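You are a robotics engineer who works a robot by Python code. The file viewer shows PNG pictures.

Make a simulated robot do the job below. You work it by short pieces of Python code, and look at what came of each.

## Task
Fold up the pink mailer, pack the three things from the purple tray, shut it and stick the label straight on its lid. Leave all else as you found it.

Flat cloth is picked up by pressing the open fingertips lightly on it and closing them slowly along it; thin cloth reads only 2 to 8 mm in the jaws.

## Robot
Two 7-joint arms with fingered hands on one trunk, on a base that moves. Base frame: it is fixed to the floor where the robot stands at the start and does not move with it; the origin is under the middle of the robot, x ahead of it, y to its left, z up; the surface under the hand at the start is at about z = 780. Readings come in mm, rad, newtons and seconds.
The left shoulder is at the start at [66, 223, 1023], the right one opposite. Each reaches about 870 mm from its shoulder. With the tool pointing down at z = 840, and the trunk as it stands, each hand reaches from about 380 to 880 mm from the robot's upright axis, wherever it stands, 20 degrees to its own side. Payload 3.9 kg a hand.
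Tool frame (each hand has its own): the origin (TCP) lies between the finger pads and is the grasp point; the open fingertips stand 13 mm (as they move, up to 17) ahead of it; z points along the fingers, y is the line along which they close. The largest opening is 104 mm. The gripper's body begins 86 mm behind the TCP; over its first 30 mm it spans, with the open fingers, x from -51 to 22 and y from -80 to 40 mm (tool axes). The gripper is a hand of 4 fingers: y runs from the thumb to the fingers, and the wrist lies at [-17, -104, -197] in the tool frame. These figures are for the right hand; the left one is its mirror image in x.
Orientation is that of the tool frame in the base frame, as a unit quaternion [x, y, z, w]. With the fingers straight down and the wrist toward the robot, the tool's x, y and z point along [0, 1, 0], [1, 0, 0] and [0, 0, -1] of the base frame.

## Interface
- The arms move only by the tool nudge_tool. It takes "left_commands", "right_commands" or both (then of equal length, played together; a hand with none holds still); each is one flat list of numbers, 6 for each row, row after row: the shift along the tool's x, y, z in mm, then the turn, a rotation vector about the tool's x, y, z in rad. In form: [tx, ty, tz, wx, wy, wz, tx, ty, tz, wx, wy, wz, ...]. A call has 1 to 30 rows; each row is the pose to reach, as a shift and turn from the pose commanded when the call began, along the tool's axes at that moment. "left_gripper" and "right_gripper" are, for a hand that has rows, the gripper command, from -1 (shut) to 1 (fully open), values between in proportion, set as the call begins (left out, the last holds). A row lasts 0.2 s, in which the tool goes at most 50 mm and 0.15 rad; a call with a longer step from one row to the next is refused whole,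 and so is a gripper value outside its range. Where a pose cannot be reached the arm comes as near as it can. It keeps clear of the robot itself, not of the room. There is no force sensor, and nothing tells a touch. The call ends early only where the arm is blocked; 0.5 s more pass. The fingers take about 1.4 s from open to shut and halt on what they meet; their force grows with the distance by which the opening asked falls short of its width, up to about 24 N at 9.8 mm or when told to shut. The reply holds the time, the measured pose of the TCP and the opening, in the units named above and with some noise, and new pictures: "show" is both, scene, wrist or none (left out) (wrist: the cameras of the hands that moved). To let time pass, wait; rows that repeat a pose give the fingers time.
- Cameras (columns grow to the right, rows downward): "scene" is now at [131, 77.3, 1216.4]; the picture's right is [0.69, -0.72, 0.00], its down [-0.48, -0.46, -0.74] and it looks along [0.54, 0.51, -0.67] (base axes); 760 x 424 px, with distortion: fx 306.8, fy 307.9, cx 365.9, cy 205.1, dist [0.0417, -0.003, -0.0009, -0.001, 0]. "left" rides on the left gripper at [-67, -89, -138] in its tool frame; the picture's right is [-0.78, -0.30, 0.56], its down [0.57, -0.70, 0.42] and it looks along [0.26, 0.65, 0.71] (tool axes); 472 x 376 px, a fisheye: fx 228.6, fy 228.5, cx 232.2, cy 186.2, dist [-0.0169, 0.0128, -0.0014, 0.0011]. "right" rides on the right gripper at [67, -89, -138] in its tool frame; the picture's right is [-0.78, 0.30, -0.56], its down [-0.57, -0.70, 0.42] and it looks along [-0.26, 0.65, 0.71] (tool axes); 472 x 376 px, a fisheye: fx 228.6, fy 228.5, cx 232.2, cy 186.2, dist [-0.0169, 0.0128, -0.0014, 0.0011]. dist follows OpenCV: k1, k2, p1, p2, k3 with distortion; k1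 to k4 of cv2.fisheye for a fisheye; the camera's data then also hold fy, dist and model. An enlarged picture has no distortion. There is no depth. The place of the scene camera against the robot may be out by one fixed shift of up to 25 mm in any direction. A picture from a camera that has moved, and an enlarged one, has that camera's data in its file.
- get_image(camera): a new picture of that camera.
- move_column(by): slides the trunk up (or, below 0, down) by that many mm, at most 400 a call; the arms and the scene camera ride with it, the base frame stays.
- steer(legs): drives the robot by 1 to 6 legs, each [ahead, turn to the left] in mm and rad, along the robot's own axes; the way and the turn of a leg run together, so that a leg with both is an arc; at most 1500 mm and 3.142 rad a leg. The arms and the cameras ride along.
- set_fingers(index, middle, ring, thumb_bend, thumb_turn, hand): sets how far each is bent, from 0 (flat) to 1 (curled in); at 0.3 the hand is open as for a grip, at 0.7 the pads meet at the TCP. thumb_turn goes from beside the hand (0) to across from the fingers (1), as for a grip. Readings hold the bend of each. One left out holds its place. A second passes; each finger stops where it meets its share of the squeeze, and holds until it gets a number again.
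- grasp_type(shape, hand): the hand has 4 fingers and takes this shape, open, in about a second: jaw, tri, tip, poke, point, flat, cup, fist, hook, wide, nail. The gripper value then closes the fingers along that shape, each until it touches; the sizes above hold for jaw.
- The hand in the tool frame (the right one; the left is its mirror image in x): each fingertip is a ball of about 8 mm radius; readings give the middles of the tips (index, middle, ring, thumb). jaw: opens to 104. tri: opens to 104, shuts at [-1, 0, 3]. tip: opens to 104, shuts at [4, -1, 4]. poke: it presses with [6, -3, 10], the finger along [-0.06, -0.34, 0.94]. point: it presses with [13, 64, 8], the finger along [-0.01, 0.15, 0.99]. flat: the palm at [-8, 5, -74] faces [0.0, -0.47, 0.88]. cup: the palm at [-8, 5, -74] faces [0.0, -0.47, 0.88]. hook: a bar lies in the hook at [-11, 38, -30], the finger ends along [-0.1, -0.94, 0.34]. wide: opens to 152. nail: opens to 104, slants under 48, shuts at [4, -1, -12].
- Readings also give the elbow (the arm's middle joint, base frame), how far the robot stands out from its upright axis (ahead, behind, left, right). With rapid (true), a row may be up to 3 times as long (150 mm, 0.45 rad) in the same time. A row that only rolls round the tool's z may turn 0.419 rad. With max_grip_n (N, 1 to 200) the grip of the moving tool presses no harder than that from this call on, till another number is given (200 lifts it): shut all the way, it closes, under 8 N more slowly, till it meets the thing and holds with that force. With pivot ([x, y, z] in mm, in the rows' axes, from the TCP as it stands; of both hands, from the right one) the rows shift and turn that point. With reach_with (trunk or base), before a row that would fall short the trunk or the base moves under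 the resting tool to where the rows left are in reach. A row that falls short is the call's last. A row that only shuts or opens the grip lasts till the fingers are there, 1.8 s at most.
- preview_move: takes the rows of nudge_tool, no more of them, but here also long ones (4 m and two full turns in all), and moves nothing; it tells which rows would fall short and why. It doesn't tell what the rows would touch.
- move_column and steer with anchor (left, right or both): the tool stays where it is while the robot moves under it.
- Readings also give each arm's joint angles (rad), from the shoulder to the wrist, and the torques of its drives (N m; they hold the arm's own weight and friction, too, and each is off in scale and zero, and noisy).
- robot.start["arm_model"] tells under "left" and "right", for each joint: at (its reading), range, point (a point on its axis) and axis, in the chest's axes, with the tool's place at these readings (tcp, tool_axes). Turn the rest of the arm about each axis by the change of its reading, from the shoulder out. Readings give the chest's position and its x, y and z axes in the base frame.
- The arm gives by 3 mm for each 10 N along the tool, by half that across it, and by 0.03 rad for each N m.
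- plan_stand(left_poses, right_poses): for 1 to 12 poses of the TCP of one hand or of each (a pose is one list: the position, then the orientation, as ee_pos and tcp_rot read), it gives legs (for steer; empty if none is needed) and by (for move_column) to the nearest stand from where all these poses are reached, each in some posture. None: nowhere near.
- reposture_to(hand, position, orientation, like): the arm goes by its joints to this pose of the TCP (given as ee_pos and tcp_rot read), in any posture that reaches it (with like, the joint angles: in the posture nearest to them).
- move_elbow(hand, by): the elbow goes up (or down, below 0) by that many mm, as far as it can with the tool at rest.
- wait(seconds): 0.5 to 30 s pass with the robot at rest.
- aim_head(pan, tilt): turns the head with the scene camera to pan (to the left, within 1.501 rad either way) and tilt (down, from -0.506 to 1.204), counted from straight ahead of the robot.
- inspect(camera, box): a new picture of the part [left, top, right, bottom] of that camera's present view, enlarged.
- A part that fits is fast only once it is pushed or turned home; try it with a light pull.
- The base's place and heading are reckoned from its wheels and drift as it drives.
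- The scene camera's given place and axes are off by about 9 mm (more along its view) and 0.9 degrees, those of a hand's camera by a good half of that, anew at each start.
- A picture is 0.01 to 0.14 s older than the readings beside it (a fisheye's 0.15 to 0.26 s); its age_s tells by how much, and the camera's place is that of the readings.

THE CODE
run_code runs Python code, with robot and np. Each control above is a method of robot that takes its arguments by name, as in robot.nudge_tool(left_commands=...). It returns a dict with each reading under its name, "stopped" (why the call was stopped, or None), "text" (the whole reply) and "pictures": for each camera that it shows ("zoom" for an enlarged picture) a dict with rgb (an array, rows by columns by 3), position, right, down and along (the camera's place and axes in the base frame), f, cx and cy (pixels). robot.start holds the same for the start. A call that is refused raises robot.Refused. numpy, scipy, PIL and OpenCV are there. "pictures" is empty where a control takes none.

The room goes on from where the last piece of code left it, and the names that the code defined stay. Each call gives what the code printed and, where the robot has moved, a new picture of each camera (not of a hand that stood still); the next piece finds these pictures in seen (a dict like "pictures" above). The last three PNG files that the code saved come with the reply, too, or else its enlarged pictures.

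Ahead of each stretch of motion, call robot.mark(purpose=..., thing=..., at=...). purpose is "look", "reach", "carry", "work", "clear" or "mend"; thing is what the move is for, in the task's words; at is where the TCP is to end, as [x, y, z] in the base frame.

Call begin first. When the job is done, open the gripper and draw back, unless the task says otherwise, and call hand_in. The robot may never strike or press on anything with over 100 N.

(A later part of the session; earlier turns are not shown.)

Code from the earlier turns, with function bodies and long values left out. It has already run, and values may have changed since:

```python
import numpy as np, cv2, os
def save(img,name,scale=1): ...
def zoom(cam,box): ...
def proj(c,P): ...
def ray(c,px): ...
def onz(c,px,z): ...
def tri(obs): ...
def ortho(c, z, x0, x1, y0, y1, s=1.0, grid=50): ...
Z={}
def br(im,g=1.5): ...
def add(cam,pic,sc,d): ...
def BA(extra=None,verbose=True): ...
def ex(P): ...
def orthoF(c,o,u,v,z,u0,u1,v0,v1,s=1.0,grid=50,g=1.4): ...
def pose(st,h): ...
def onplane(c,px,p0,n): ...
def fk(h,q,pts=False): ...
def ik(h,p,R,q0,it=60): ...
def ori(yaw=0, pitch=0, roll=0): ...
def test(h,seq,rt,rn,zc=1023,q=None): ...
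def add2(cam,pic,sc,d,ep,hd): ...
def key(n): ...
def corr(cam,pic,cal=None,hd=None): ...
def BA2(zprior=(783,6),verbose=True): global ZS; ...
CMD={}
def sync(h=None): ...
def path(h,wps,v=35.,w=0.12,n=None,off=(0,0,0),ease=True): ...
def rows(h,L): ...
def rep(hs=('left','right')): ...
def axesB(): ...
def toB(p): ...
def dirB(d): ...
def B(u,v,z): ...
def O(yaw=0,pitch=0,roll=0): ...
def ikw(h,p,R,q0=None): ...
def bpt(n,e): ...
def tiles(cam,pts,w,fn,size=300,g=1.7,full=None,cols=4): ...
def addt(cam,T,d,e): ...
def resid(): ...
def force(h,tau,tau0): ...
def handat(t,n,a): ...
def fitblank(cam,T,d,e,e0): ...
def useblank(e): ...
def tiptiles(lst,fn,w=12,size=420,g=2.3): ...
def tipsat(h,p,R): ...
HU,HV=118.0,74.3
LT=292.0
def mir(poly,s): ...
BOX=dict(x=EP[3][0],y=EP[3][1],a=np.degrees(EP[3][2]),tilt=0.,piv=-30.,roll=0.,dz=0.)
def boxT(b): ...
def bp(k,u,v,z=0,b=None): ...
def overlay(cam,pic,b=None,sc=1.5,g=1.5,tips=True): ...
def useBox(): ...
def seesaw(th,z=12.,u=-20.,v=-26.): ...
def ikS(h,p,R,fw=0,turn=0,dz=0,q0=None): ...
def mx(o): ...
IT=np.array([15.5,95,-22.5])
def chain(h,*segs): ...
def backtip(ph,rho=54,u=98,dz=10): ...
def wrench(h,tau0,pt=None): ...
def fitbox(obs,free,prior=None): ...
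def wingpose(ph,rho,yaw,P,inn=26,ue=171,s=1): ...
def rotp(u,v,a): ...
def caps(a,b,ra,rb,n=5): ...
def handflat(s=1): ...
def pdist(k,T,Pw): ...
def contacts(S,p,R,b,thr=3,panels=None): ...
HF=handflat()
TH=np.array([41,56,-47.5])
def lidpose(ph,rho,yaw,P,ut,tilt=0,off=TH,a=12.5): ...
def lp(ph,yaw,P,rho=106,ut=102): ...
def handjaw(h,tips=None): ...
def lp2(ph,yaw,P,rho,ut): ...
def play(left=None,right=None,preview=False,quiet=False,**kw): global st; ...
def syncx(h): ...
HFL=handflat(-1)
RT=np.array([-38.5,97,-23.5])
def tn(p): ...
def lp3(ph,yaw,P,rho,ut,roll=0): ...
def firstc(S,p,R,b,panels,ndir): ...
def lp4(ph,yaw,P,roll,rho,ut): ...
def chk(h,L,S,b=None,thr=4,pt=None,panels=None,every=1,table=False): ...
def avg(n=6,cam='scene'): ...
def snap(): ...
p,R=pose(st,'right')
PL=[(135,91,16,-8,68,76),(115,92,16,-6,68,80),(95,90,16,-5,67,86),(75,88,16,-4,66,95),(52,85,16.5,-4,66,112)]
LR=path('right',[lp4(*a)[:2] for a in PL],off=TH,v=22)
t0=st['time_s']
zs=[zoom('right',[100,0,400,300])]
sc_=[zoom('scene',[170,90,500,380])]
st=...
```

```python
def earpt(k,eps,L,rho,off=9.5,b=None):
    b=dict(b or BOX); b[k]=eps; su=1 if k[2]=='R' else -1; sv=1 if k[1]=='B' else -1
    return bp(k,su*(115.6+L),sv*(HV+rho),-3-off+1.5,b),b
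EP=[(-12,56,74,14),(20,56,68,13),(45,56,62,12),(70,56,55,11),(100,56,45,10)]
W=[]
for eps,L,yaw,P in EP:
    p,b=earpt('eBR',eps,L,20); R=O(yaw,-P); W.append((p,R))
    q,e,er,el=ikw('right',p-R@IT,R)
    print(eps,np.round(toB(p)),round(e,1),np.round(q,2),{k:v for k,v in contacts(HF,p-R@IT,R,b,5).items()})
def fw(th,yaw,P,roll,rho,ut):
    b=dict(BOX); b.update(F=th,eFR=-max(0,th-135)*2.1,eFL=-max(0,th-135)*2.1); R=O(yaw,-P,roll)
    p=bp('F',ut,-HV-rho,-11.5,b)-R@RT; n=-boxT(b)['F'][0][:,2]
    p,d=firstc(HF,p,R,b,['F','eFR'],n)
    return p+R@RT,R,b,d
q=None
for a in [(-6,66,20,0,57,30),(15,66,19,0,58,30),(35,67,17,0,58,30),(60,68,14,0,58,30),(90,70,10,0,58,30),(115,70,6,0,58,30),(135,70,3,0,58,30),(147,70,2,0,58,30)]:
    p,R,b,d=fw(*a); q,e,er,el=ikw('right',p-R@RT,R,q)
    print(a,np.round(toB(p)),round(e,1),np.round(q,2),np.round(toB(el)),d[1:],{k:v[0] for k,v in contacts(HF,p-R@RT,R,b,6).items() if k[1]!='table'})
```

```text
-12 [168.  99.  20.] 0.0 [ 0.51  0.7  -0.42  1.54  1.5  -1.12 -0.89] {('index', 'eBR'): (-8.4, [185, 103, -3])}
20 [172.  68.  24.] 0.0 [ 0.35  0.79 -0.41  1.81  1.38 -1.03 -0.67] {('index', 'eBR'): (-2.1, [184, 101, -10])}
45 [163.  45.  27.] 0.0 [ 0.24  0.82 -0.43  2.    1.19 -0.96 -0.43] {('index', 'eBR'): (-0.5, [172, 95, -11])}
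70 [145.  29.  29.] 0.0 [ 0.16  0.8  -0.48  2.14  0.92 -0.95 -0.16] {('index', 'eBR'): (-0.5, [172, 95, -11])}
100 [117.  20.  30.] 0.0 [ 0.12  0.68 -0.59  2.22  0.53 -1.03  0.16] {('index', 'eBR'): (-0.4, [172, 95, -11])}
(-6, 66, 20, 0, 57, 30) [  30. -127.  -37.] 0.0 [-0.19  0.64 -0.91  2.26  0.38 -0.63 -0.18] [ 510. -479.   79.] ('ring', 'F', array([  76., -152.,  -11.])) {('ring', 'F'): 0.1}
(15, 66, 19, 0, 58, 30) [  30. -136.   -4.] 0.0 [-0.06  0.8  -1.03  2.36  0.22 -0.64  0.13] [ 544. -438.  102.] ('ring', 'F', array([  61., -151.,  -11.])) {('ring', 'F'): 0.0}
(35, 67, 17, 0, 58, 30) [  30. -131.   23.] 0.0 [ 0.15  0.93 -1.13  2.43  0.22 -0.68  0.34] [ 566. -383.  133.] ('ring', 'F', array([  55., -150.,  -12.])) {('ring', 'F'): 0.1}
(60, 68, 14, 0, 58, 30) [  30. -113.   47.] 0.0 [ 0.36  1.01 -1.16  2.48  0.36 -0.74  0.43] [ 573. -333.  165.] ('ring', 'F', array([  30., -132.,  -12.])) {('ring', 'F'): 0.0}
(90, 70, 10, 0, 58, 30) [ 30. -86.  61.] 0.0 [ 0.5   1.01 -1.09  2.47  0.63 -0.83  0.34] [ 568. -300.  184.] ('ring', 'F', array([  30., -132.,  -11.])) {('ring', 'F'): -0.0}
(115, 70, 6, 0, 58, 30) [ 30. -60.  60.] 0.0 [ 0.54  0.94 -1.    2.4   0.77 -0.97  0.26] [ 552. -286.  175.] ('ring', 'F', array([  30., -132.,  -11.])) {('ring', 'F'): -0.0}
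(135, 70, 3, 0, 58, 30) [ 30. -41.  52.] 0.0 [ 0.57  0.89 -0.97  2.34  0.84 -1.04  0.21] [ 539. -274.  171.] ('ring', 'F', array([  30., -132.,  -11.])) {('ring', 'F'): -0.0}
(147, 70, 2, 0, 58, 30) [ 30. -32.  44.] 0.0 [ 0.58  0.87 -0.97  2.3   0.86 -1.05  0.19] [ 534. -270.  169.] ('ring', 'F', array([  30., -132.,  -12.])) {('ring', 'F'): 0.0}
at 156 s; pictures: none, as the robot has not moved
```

```python
FW=[(-7,72,24,0,57,25),(15,73,21,0,58,25),(35,74,18,0,58,25),(60,76,15,0,58,25),(90,76,11,0,58,25),(115,75,7,0,58,25),(135,74,4,0,58,25),(147,73,3,0,58,25)]
for dz in [0,80]:
    q=None; print('dz',dz)
    for a in FW:
        p,R,b,d=fw(*a); q,e,er,el,m=ikS('right',p-R@RT,R,0,0,dz,q)
        print(a,np.round(toB(p)),round(e,1),np.round(q,2),np.round(toB(el)),d[1:] if dz==0 else '',{k:v[0] for k,v in contacts(HF,p-R@RT,R,b,8).items() if k[1]!='table'} if dz==0 else '')
JT=np.array([[12,59,3],[-11,60,4],[-35,60,0],[0,-60,1.]]); HJ=handjaw('right',JT); HJL=handjaw('left',JT*[-1,1,1])
for yaw in [-90,-80,-72]:
    R=O(yaw,0,0); p=B(-35,17,14)
    print(yaw,np.round([toB(p+R@(t*[-1,1,1])) for t in JT]).tolist(),np.round(ikS('left',p,R,0,0,80)[0],2))
    for th in [90,120,135,148]:
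        b=dict(BOX); b.update(F=th,eFL=-max(0,th-135)*2.1,eFR=-max(0,th-135)*2.1); print('  ',th,{k:v[0] for k,v in contacts(HJL,p,R,b,14,['F','eFL','eFR','lid','wL','Bk','tuck','eBL']).items() if k[1]!='table'})
print(st['chest position'],[k for k in st if k not in('text','pictures')])
```

```text
dz 0
(-7, 72, 24, 0, 57, 25) [  25. -127.  -39.] 0.0 [-0.17  0.63 -0.83  2.22  0.71 -0.61 -0.5 ] [ 509. -471.   77.] ('ring', 'F', array([  95., -154.,  -10.])) {('ring', 'F'): 0.1, ('ring', 'eFR'): 6.3, ('palm', 'F'): 3.1, ('palm', 'eFR'): 4.5}
(15, 73, 21, 0, 58, 25) [  25. -137.   -6.] 0.0 [-0.09  0.75 -0.9   2.34  0.59 -0.67 -0.26] [ 534. -446.   94.] ('ring', 'F', array([  64., -150.,  -12.])) {('ring', 'F'): 0.1}
(35, 74, 18, 0, 58, 25) [  25. -133.   21.] 0.0 [ 0.02  0.82 -0.91  2.42  0.59 -0.76 -0.12] [ 547. -413.  107.] ('ring', 'F', array([  57., -150.,  -12.])) {('ring', 'F'): 0.1}
(60, 76, 15, 0, 58, 25) [  25. -114.   47.] 0.0 [ 0.12  0.81 -0.84  2.45  0.73 -0.91 -0.12] [ 544. -382.  111.] ('ring', 'F', array([  51., -149.,  -12.])) {('ring', 'F'): 0.0}
(90, 76, 11, 0, 58, 25) [ 25. -86.  61.] 0.0 [ 0.24  0.76 -0.78  2.41  0.82 -1.05 -0.1 ] [ 531. -349.  111.] ('ring', 'F', array([  25., -132.,  -11.])) {('ring', 'F'): -0.0}
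(115, 75, 7, 0, 58, 25) [ 25. -60.  60.] 0.0 [ 0.37  0.77 -0.8   2.35  0.87 -1.1  -0.03] [ 527. -314.  126.] ('ring', 'F', array([  25., -132.,  -12.])) {('ring', 'F'): 0.0}
(135, 74, 4, 0, 58, 25) [ 25. -41.  52.] 0.0 [ 0.49  0.8  -0.86  2.3   0.9  -1.1   0.03] [ 527. -287.  146.] ('ring', 'F', array([  25., -132.,  -11.])) {('ring', 'F'): -0.0}
(147, 73, 3, 0, 58, 25) [ 25. -32.  44.] 0.0 [ 0.54  0.82 -0.91  2.27  0.9  -1.07  0.07] [ 527. -276.  156.] ('ring', 'F', array([  25., -132.,  -12.])) {('ring', 'F'): 0.0}
dz 80
(-7, 72, 24, 0, 57, 25) [  25. -127.  -39.] 0.0 [-0.16  0.56 -0.85  1.98  0.89 -0.49 -0.75] [ 490. -469.  146.]  
(15, 73, 21, 0, 58, 25) [  25. -137.   -6.] 0.0 [-0.13  0.66 -0.91  2.12  0.69 -0.54 -0.49] [ 513. -460.  159.]  
(35, 74, 18, 0, 58, 25) [  25. -133.   21.] 0.0 [-0.05  0.73 -0.94  2.21  0.62 -0.62 -0.31] [ 529. -435.  170.]  
(60, 76, 15, 0, 58, 25) [  25. -114.   47.] 0.0 [ 0.08  0.78 -0.93  2.26  0.69 -0.73 -0.24] [ 537. -397.  181.]  
(90, 76, 11, 0, 58, 25) [ 25. -86.  61.] 0.0 [ 0.19  0.76 -0.9   2.25  0.75 -0.86 -0.19] [ 530. -365.  185.]  
(115, 75, 7, 0, 58, 25) [ 25. -60.  60.] 0.0 [ 0.29  0.74 -0.9   2.21  0.77 -0.95 -0.14] [ 522. -337.  189.]  
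(135, 74, 4, 0, 58, 25) [ 25. -41.  52.] 0.0 [ 0.37  0.73 -0.93  2.15  0.79 -0.97 -0.09] [ 516. -315.  196.]  
(147, 73, 3, 0, 58, 25) [ 25. -32.  44.] 0.0 [ 0.41  0.73 -0.96  2.12  0.78 -0.96 -0.06] [ 514. -306.  200.]  
-90 [[24.0, 5.0, 11.0], [25.0, 28.0, 10.0], [25.0, 52.0, 14.0], [-95.0, 17.0, 13.0]] [ 0.75  0.9  -0.91  1.59  1.7  -1.1  -1.05]
   90 {('wrist', 'wL'): 8.7}
   120 {('wrist', 'wL'): 8.7}
   135 {('wrist', 'wL'): 8.7}
   148 {('index', 'F'): 7.8, ('wrist', 'wL'): 8.7}
-80 [[25.0, 15.0, 11.0], [22.0, 38.0, 10.0], [18.0, 62.0, 14.0], [-94.0, 7.0, 13.0]] [ 0.73  0.96 -0.94  1.68  1.63 -0.97 -0.84]
   90 {('ring', 'Bk'): 5.3}
   120 {('ring', 'Bk'): 5.3}
   135 {('ring', 'Bk'): 5.3}
   148 {('ring', 'Bk'): 5.3, ('thumb', 'F'): 7.9}
-72 [[25.0, 24.0, 11.0], [19.0, 46.0, 10.0], [11.0, 69.0, 14.0], [-92.0, -2.0, 13.0]] [ 0.72  1.01 -0.98  1.75  1.55 -0.86 -0.65]
   90 {('ring', 'lid'): 10.5, ('ring', 'Bk'): -1.6}
   120 {('ring', 'lid'): 10.5, ('ring', 'Bk'): -1.6}
   135 {('ring', 'lid'): 10.5, ('ring', 'Bk'): -1.6, ('thumb', 'F'): 9.3}
   148 {('ring', 'lid'): 10.5, ('ring', 'Bk'): -1.6, ('thumb', 'F'): 0.3}
[-247.2, 171.7, 1102.2] ['stopped', 'time_s', 'left_ee_pos', 'left_tcp_rot', 'left_finger_gap', 'left_shape', 'left_bend', 'left_fingertips', 'left_joint angles', 'left_joint torques', 'left_elbow', 'right_ee_pos', 'right_tcp_rot', 'right_finger_gap', 'right_shape', 'right_bend', 'right_fingertips', 'right_joint angles', 'right_joint torques', 'right_elbow', 'trunk travel left (down, up)', 'robot x, y, heading', 'stands out', 'chest position', 'chest axes', 'head pan, tilt']
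at 156 s; pictures: none, as the robot has not moved
```

```python
def hdist(S1,pr1,S2,pr2):
    A=np.array([pr1[0]+pr1[1]@c for _,c,_ in S1]); ra=np.array([r for *_,r in S1]); Bq=np.array([pr2[0]+pr2[1]@c for _,c,_ in S2]); rb=np.array([r for *_,r in S2])
    D=np.linalg.norm(A[:,None]-Bq[None],axis=2)-ra[:,None]-rb[None]; i,j=np.unravel_index(D.argmin(),D.shape); return round(float(D[i,j])),S1[i][0],S2[j][0]
W=[(B(135,150,23),O(80,-15,-2)),(B(166,112,22),O(74,-14))]
for eps,L,yaw,P in [(20,56,68,13),(45,56,62,12),(70,56,55,11),(90,56,48,10),(105,56,44,10)]:
    W.append((earpt('eBR',eps,L,20)[0],O(yaw,-P)))
LR=chain('right',(W[:2],dict(off=IT,v=34,ease=False)),(W[2:],dict(off=IT,v=19)))
for i,(p,R) in enumerate(LR): print(i,np.round(toB(p+R@IT)),hdist(HF,(p,R),HFL,CMD['left']),{k:v[0] for k,v in contacts(HF,p,R,BOX,4,['Bk','lid','wR']).items()})
r=play(right=LR,preview=True)
robot.mark(purpose='work',thing='pink mailer: back right ear',at=[float(x) for x in np.round(LR[-1][0])])
r=play(right=LR)
BOX.update(eBR=105.)
Z['cur']=zoom('scene',[280,150,500,340]); save(overlay('scene',Z['cur']),'a.png')
Z['rc']=robot.get_image(camera='right')['pictures']['right']; save(overlay('right',Z['rc'],sc=2.2),'b.png')
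```

```text
0 [103. 166.  22.] (129, 'thumb', 'middle') {}
1 [130. 153.  23.] (132, 'thumb', 'middle') {}
2 [151. 136.  23.] (133, 'thumb', 'middle') {}
3 [166. 112.  22.] (123, 'index', 'middle') {}
4 [171.  99.  22.] (117, 'index', 'middle') {}
5 [173.  84.  23.] (110, 'index', 'middle') {}
6 [172.  67.  24.] (99, 'index', 'middle') {}
7 [165.  49.  26.] (84, 'index', 'index') {}
8 [154.  35.  28.] (68, 'index', 'index') {}
9 [139.  25.  30.] (52, 'index', 'index') {}
10 [124.  21.  30.] (40, 'index', 'index') {}
11 [112.  21.  30.] (32, 'index', 'middle') {}
12 rows; every row is in reach
rows 12 took 2.9
right tcp [183.8 -34.2  -7.1] meas-cmd [-1.3 -1.   1.3] rot [-0.004 -0.006 -0.005] gap 96.2 elbow [ 492. -388.   71.] q [ 0.08  0.57 -0.55  2.22  0.46 -1.11  0.12]
   tips [[109.1, 19.7, 33.8], [121.3, 46.9, 29.5], [148.7, 59.2, 32.8], [121.7, -28.4, 48.3]] bend [0.0, 0.0, 0.0, 0.7, 0.0] tau [8.5, 1.81, 3.89, 7.38, -0.7, 1.11, 0.05]
at 159 s; pictures: scene, right, left, a.png, b.png
```

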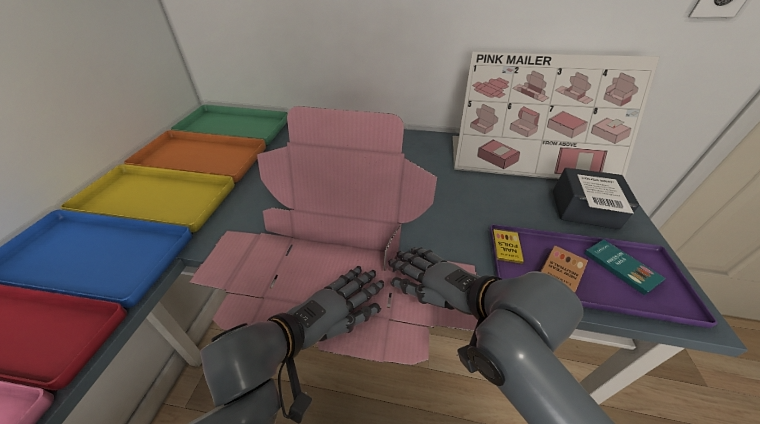

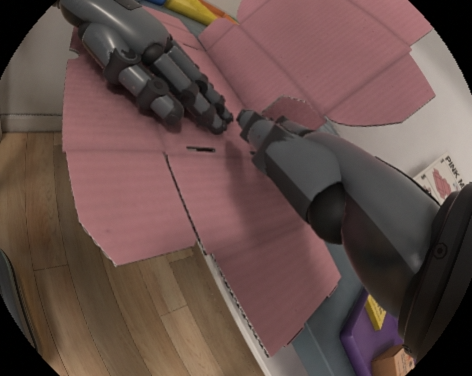

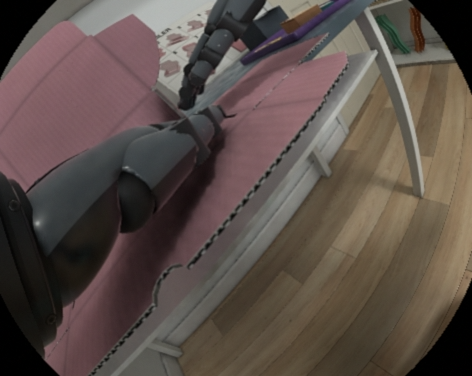

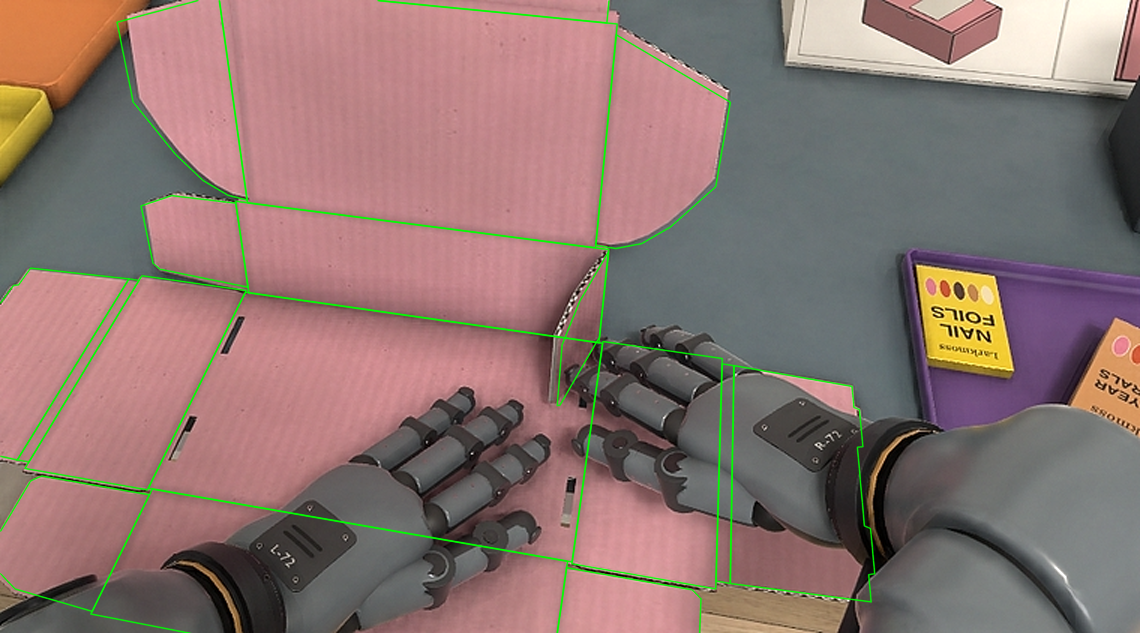

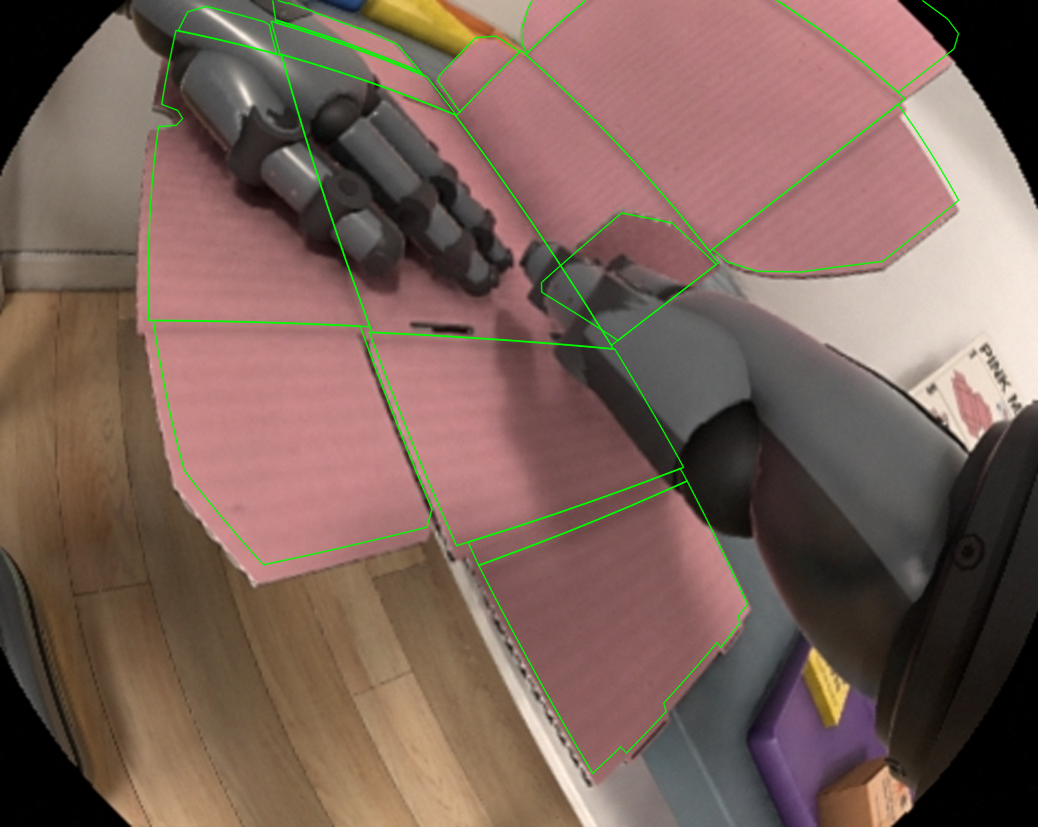

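```python
LR=path('right',[(B(142,5,33),O(47,-10)),(B(190,-60,40),O(55,-13)),(B(200,-150,25),O(64,-18))],off=IT,v=34)
for i,(p,R) in enumerate(LR): print(i,np.round(toB(p+R@IT)),hdist(HF,(p,R),HFL,CMD['left']),round(ikw('right',p,R)[0][3],2),{k:v[0] for k,v in contacts(HF,p,R,BOX,6,['F','eFR','oR','iR']).items() if k[1]!='table'})
r=play(right=LR,preview=True)
robot.mark(purpose='reach',thing='pink mailer: front wall',at=[float(x) for x in np.round(LR[-1][0])])
r=play(right=LR)
BOX.update(eBR=55.,Bk=80.)
Z['cur']=zoom('scene',[230,90,500,340]); save(overlay('scene',Z['cur']),'a.png')
Z['rc']=robot.get_image(camera='right')['pictures']['right']; save(overlay('right',Z['rc'],sc=2.2),'b.png')
```

```text
0 [130.  12.  32.] (40, 'index', 'index') 2.26 {}
1 [150.  -1.  34.] (52, 'index', 'index') 2.3 {}
2 [170. -23.  37.] (70, 'index', 'index') 2.36 {}
3 [186. -49.  40.] (81, 'index', 'thumb') 2.41 {}
4 [195. -76.  39.] (89, 'index', 'thumb') 2.45 {}
5 [ 200. -103.   36.] (97, 'middle', 'thumb') 2.48 {}
6 [ 202. -128.   31.] (101, 'middle', 'thumb') 2.5 {}
7 [ 200. -150.   25.] (104, 'middle', 'thumb') 2.51 {}
8 rows; every row is in reach
rows 8 took 2.3
right tcp [ 280.4 -174.7  -24.6] meas-cmd [-1.3 -2.1  1.2] rot [-0.002 -0.005 -0.008] gap 0.0 elbow [ 537. -564.  129.] q [-0.57  0.71 -0.07  2.51  1.19 -0.98 -0.74]
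   tips [[197.0, -152.1, 27.8], [199.6, -122.4, 26.0], [221.6, -101.7, 27.8], [227.5, -194.0, 36.9]] bend [0.0, 0.0, 0.0, 0.7, 0.0] tau [0.58, 4.05, 3.56, 7.04, -0.29, 0.63, 0.27]
at 161 s; pictures: scene, right, left, a.png, b.png
```

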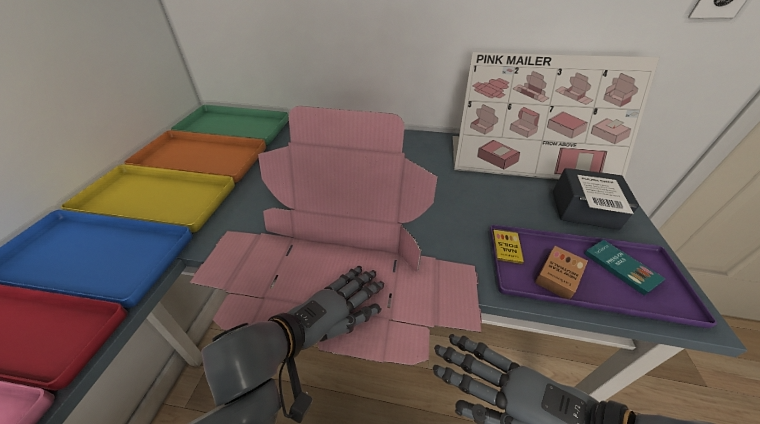

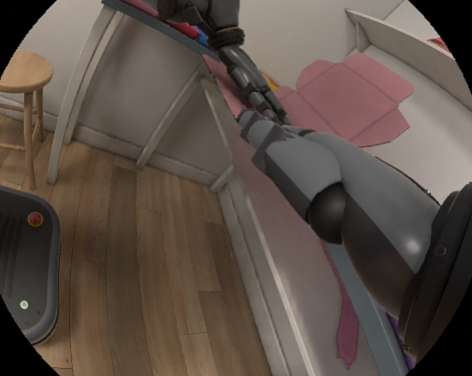

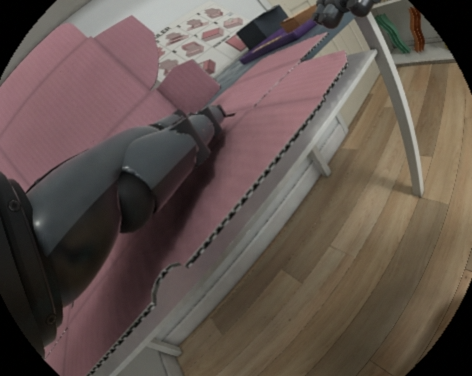

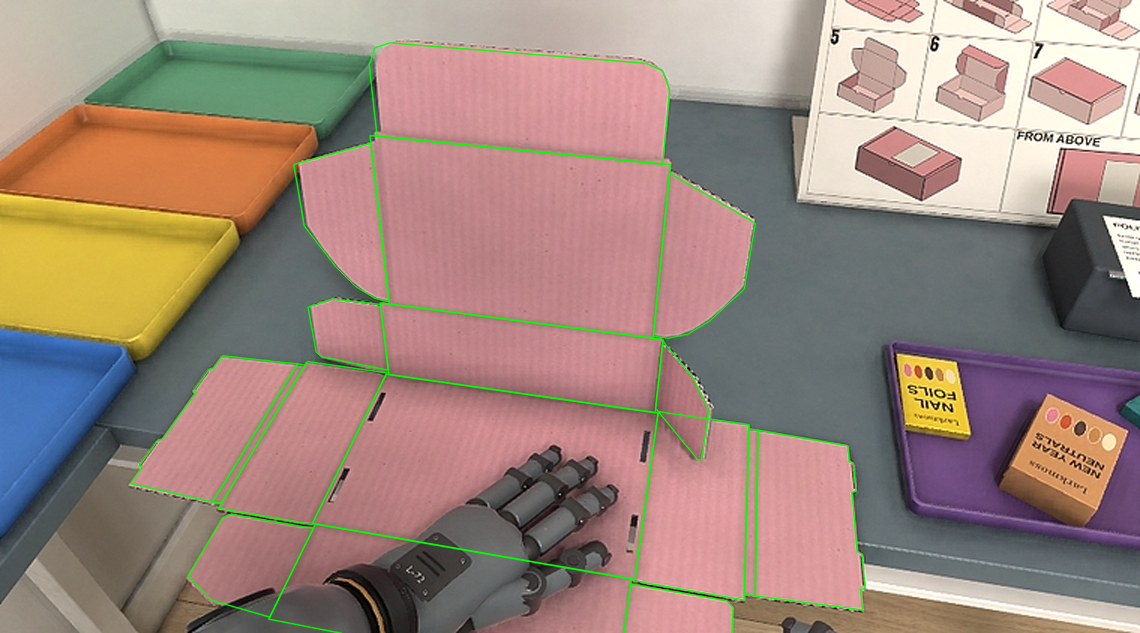

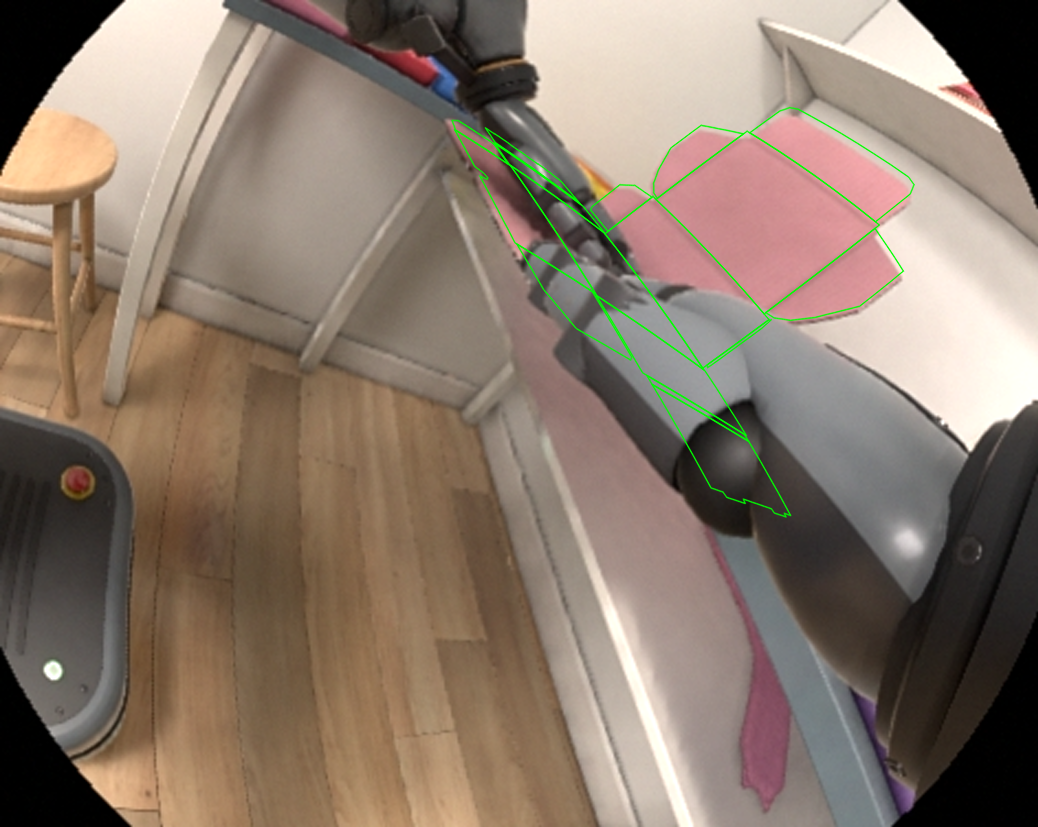

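```python
BOX.update(eBR=56.)
robot.mark(purpose='reach',thing='pink mailer: floor, to hold it',at=[float(x) for x in np.round(B(-35,17,5))])
c0=np.array(st['chest position'])
st=robot.move_column(by=80,anchor='right'); print(st['stopped'],np.array(st['chest position'])-c0)
CMD['left']=(CMD['left'][0]+[0,0,80.],CMD['left'][1])
rep(); dl=syncx('left'); dr=syncx('right')
```

```text
None [ 0.8  0.  79.7]
left tcp [ 36.  -82.6  29.1] meas-cmd [-1.9 -2.6 -0.8] rot [0.001 0.003 0.003] gap 0.0 elbow [-283. -477.  184.] q [-0.08  0.79 -0.78  2.23 -0.02 -0.7   0.64]
   tips [[89.4, -19.3, 76.2], [72.2, 6.5, 80.3], [42.3, 10.9, 81.4], [90.7, -68.2, 91.5]] bend [0.01, 0.0, 0.0, 0.7, 0.0] tau [6.37, 1.63, 3.27, 10.29, -1.35, 0.54, 0.09]
right tcp [ 280.2 -173.8  -27.2] meas-cmd [-1.5 -1.2 -1.4] rot [-0.007 -0.007 -0.009] gap 0.0 elbow [ 516. -569.  190.] q [-0.54  0.62 -0.19  2.3   1.17 -0.91 -0.94]
   tips [[196.7, -150.9, 24.9], [199.4, -121.1, 22.9], [221.4, -100.5, 24.7], [227.1, -192.7, 34.3]] bend [0.0, 0.0, 0.0, 0.7, 0.0] tau [1.36, 2.72, 3.0, 8.04, -0.01, 0.61, 0.23]
left cmd offset [-1.3 -0.9 -0.2]
right cmd offset [-1.5 -1.9  0.4]
at 163 s; pictures: scene, left
```

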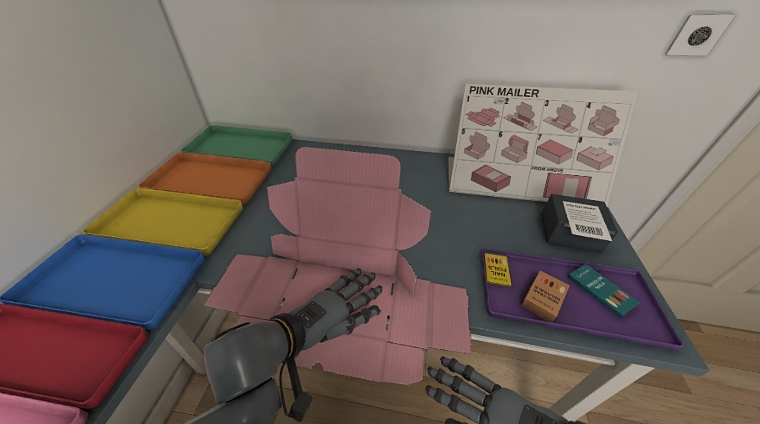

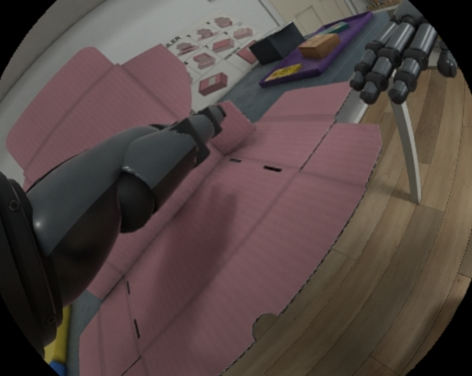

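```python
RH=O(-86,0)
LL=path('left',[(B(5,-35,50),O(-55,-9)),(B(-35,17,48),RH)],n=12)
p0,R0_,b,d=fw(-9,72,24,0,57,25); print(np.round(toB(p0)))
LR=path('right',[(B(222,-122,-8),O(68,-22)),(B(190,-138,-44),O(70,-25)),(B(110,-134,-50),O(71,-25)),(p0,R0_)],off=RT,n=12)
for i,((p,R),l) in enumerate(zip(LR,LL)): print(i,np.round(toB(p+R@RT)),hdist(HF,(p,R),HFL,l),round(ikw('right',p,R)[0][3],2),round(ikw('left',*l)[0][3],2),{k:v[0] for k,v in contacts(HF,p,R,BOX,7,['F','eFR','oR','iR']).items() if k[1]!='table'},contacts(HFL,*l,BOX,7,['lid','wL','Bk']))
r=play(left=LL,right=LR,preview=True)
```

```text
[  25. -125.  -42.]
0 [ 224. -110.   13.] (140, 'middle', 'thumb') 2.25 2.23 {} {}
1 [ 223. -119.   -3.] (158, 'middle', 'thumb') 2.18 2.24 {} {}
2 [ 217. -128.  -20.] (177, 'middle', 'thumb') 2.12 2.23 {} {}
3 [ 202. -135.  -38.] (191, 'middle', 'thumb') 2.06 2.21 {} {}
4 [ 183. -139.  -45.] (193, 'ring', 'thumb') 2.03 2.18 {} {}
5 [ 159. -138.  -48.] (187, 'ring', 'thumb') 2.03 2.13 {} {}
6 [ 131. -136.  -50.] (179, 'ring', 'thumb') 2.03 2.07 {} {}
7 [ 105. -134.  -50.] (172, 'ring', 'thumb') 2.02 1.99 {} {}
8 [  82. -131.  -49.] (167, 'ring', 'thumb') 2.01 1.91 {} {}
9 [  61. -129.  -47.] (162, 'ring', 'thumb') 2.0 1.83 {} {}
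10 [  41. -127.  -45.] (158, 'ring', 'thumb') 1.98 1.76 {} {}
11 [  25. -125.  -42.] (155, 'ring', 'thumb') 1.97 1.7 {('palm', 'F'): 6.8} {}
12 rows; every row is in reach
at 163 s; pictures: scene
```

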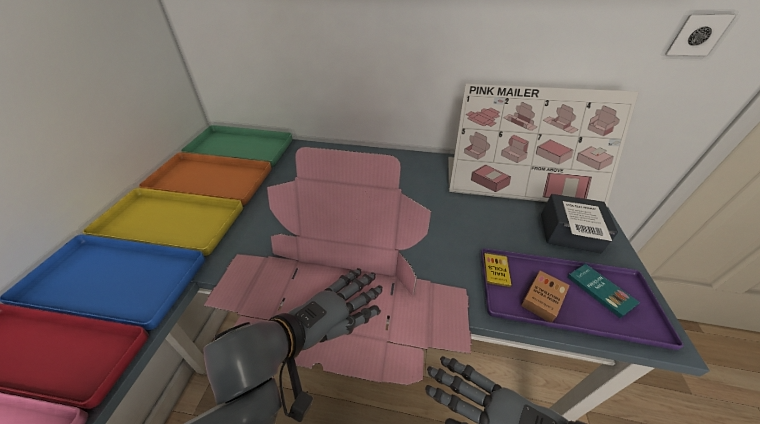

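```python
r=play(left=LL,right=LR,quiet=True)
st=robot.grasp_type(shape='jaw',hand='left'); print(st['left_fingertips'],st['left_bend'])
TL0=st['left_joint torques']
r=play(left=chain('left',([(B(-35,17,19),RH)],dict(n=2)),([(B(-35,17,5),RH)],dict(n=2))))
rep(['right']); print(wrench('left',TL0))
TL1=st['left_joint torques']
Z['cur']=zoom('scene',[190,130,500,400]); save(overlay('scene',Z['cur']),'a.png')
```

```text
[[-11.8, 57.9, 3.2], [11.3, 63.9, 3.0], [34.9, 64.6, -2.6], [-9.0, -52.7, 4.6]] [0.31, 0.27, 0.26, 0.33, 0.92]
rows 4 took 1.7
left tcp [-36.6  17.3  13.8] meas-cmd [-1.6  0.3  8.8] rot [ 0.01  -0.021 -0.001] gap 94.0 elbow [-296. -276.  305.] q [ 0.81  0.98 -1.03  1.63  1.78 -0.96 -1.01]
   tips [[22.1, 9.6, 11.7], [21.9, 32.1, 12.1], [20.6, 56.1, 14.0], [-96.2, 12.3, 11.3]] bend [0.31, 0.31, 0.3, 0.36, 0.97] tau [10.97, 4.25, 3.27, 1.73, -1.01, 0.07, -0.07]
right tcp [  87.2 -188.5 -102.8] meas-cmd [-1.  -2.6  0.2] rot [-0.001  0.001 -0.005] gap 0.0 elbow [ 410. -529.  126.] q [-0.36  0.26 -0.6   1.96  0.9  -0.78 -1.06]
   tips [[7.4, -179.8, -41.4], [5.7, -149.9, -42.0], [24.7, -126.4, -41.4], [44.3, -217.1, -37.3]] bend [0.0, 0.0, 0.0, 0.7, 0.0] tau [2.76, -3.02, -1.08, 8.4, -0.03, 0.43, 0.18]
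[  0.1   0.6 -11.3]
at 170 s; pictures: scene, right, left, a.png
```

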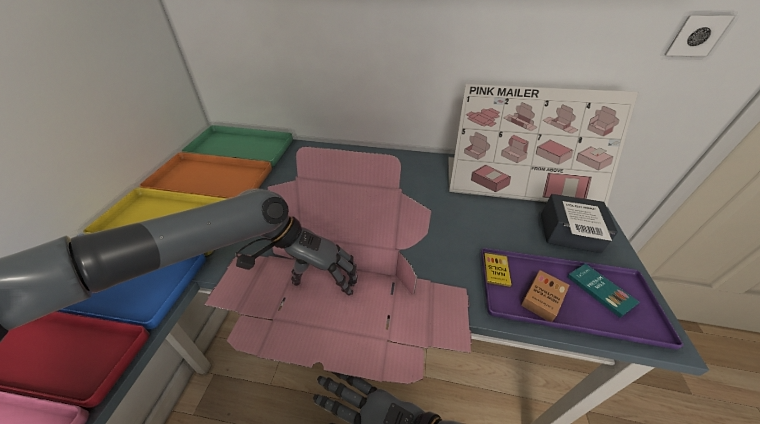

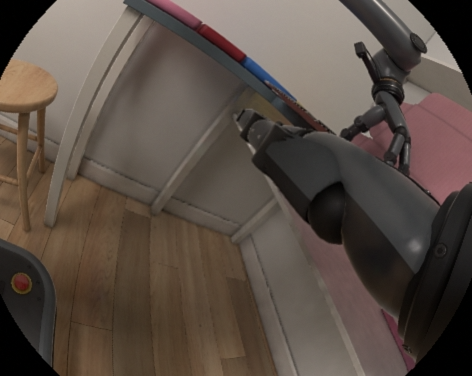

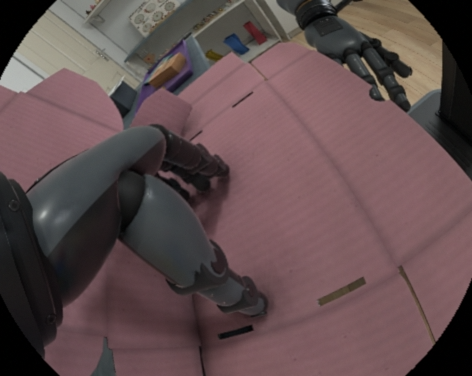

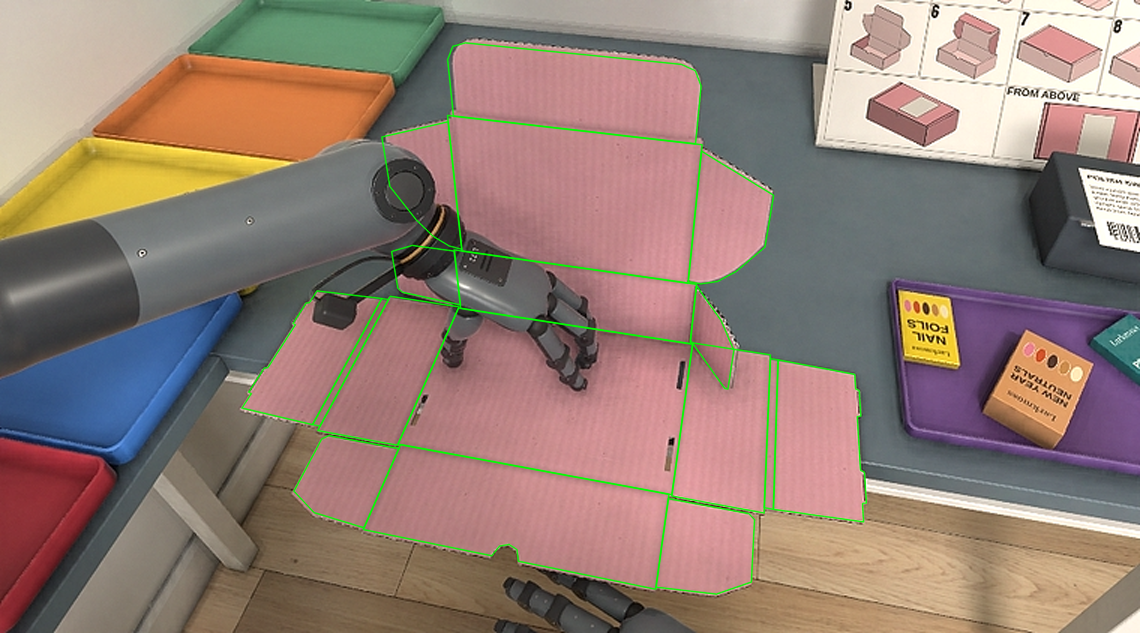

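```python
FW=[(5,72,22,0,58,25),(20,73,20,0,58,25),(38,74,18,0,58,25),(60,75,15,0,58,25),(90,75,11,0,59,25),(115,75,7,0,60,25),(132,74,4,0,60,25),(146,73,3,0,60,25)]
LR=path('right',[fw(*a)[:2] for a in FW],off=RT,v=12)
LL=path('left',[(B(-35,17,3),RH)],n=1)
print(len(LR),hdist(HF,LR[-1],HJL,pose(st,'left')))
r=play(left=LL,right=LR,preview=True)
assert 'every row' in r['text']
robot.mark(purpose='work',thing='pink mailer: front wall',at=[float(x) for x in np.round(LR[-1][0])])
r=play(left=LL,right=LR)
BOX.update(F=138.,eFR=-5.,eFL=-5.)
Z['cur']=zoom('scene',[190,130,500,400]); save(overlay('scene',Z['cur']),'a.png')
Z['lc']=robot.get_image(camera='left')['pictures']['left']; save(overlay('left',Z['lc'],sc=2.2),'b.png')
```

```text
19 (22, 'ring', 'index')
19 rows; every row is in reach
rows 19 took 7.5
left tcp [-31.9  18.7  13.4] meas-cmd [ 3.1  1.7 10.4] rot [ 0.018 -0.024  0.001] gap 93.4 elbow [-298. -276.  306.] q [ 0.81  0.97 -1.03  1.63  1.77 -0.96 -1.01]
   tips [[26.8, 11.1, 11.4], [27.0, 34.5, 10.8], [25.2, 57.5, 14.1], [-88.8, 15.3, 9.6]] bend [0.31, 0.3, 0.3, 0.39, 0.98] tau [8.4, 5.72, 1.29, -0.4, -1.6, -1.16, -0.04]
right tcp [102.2 -99.   21.1] meas-cmd [-3.  -3.2  3.7] rot [0.006 0.002 0.008] gap 0.0 elbow [ 402. -400.  118.] q [ 0.06  0.23 -0.6   2.08  0.57 -1.36 -0.48]
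   tips [[6.1, -88.2, 50.5], [4.4, -58.7, 46.2], [21.3, -34.0, 50.3], [39.8, -123.2, 70.8]] bend [0.0, 0.0, 0.0, 0.7, 0.0] tau [7.37, -2.52, 2.85, 6.73, -1.09, 0.95, 0.4]
at 178 s; pictures: scene, right, left, a.png, b.png
```

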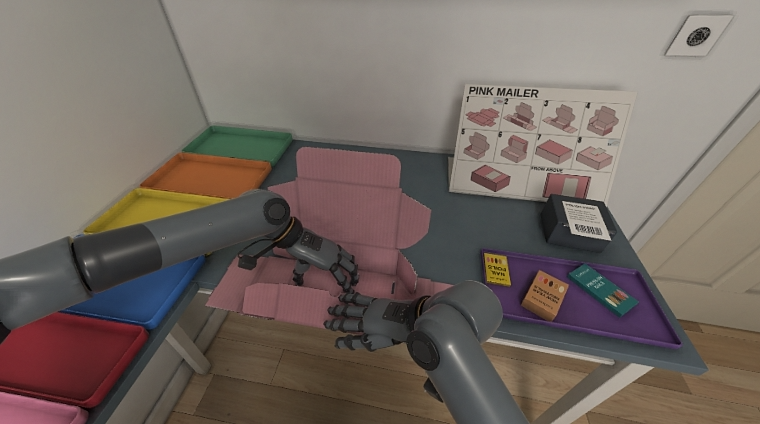

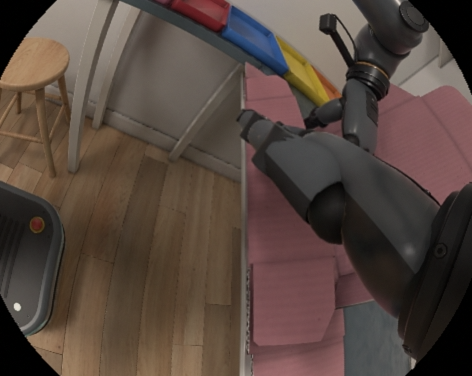

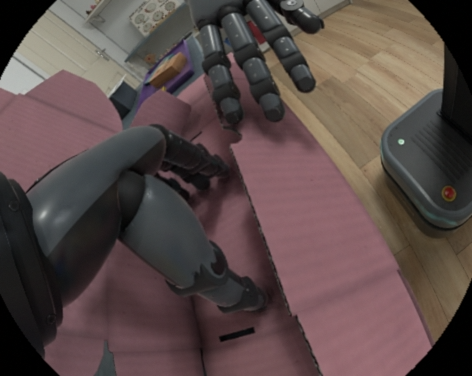

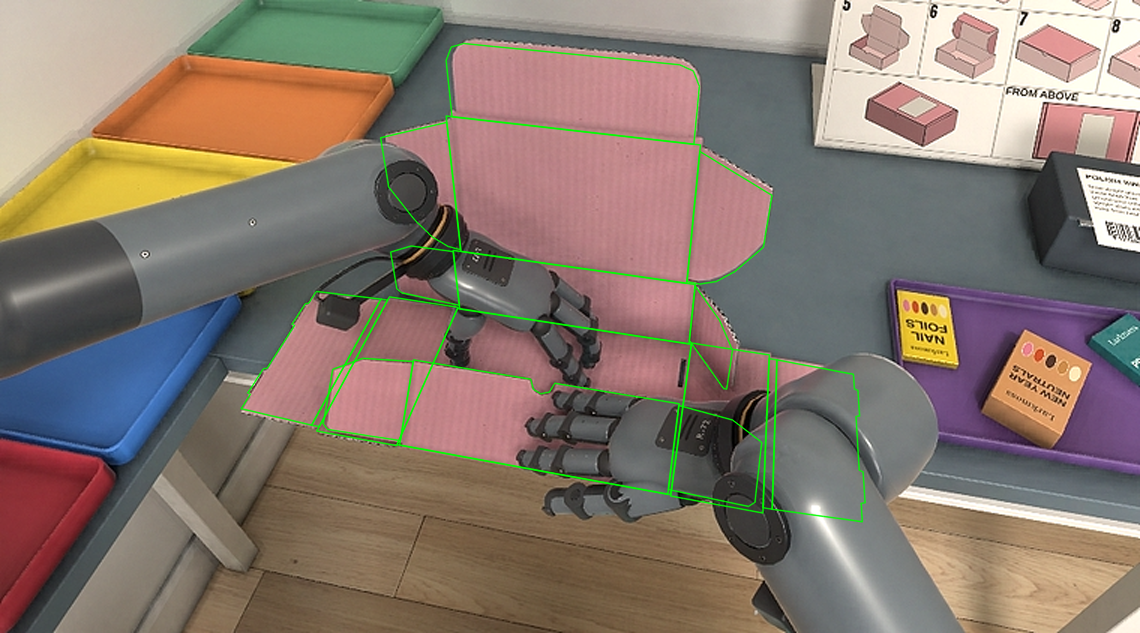

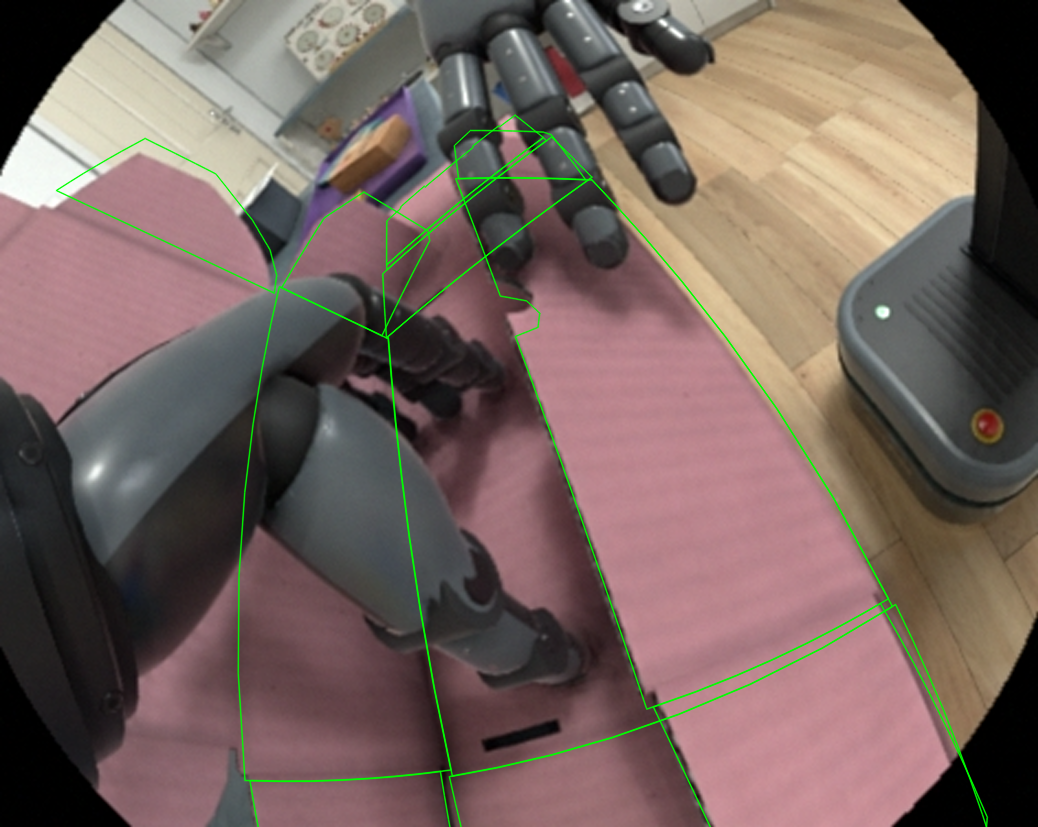

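```python
p,R=CMD['right']
LR=path('right',[(p+B(0,7,-12)-B(0,0,0),R)],n=3)
r=play(right=LR)
BOX.update(F=146.,eFR=-20.,eFL=-20.)
Z['cur']=zoom('scene',[190,130,500,400]); save(overlay('scene',Z['cur']),'a.png')
Z['lc']=robot.get_image(camera='left')['pictures']['left']; save(overlay('left',Z['lc'],sc=2.2),'b.png')
```

```text
rows 3 took 5.1
right tcp [103.8 -92.7  11.3] meas-cmd [-1.4 -3.9  5.9] rot [0.03  0.029 0.014] gap 0.0 elbow [ 403. -403.  115.] q [ 0.05  0.23 -0.59  2.05  0.59 -1.31 -0.53]
   tips [[8.5, -83.2, 43.5], [6.5, -53.6, 39.9], [23.4, -29.7, 45.7], [42.8, -118.5, 62.0]] bend [0.0, 0.0, 0.0, 0.7, 0.0] tau [6.02, -0.6, 2.16, 3.39, -1.39, 0.67, 0.65]
at 183 s; pictures: scene, right, a.png, b.png
```

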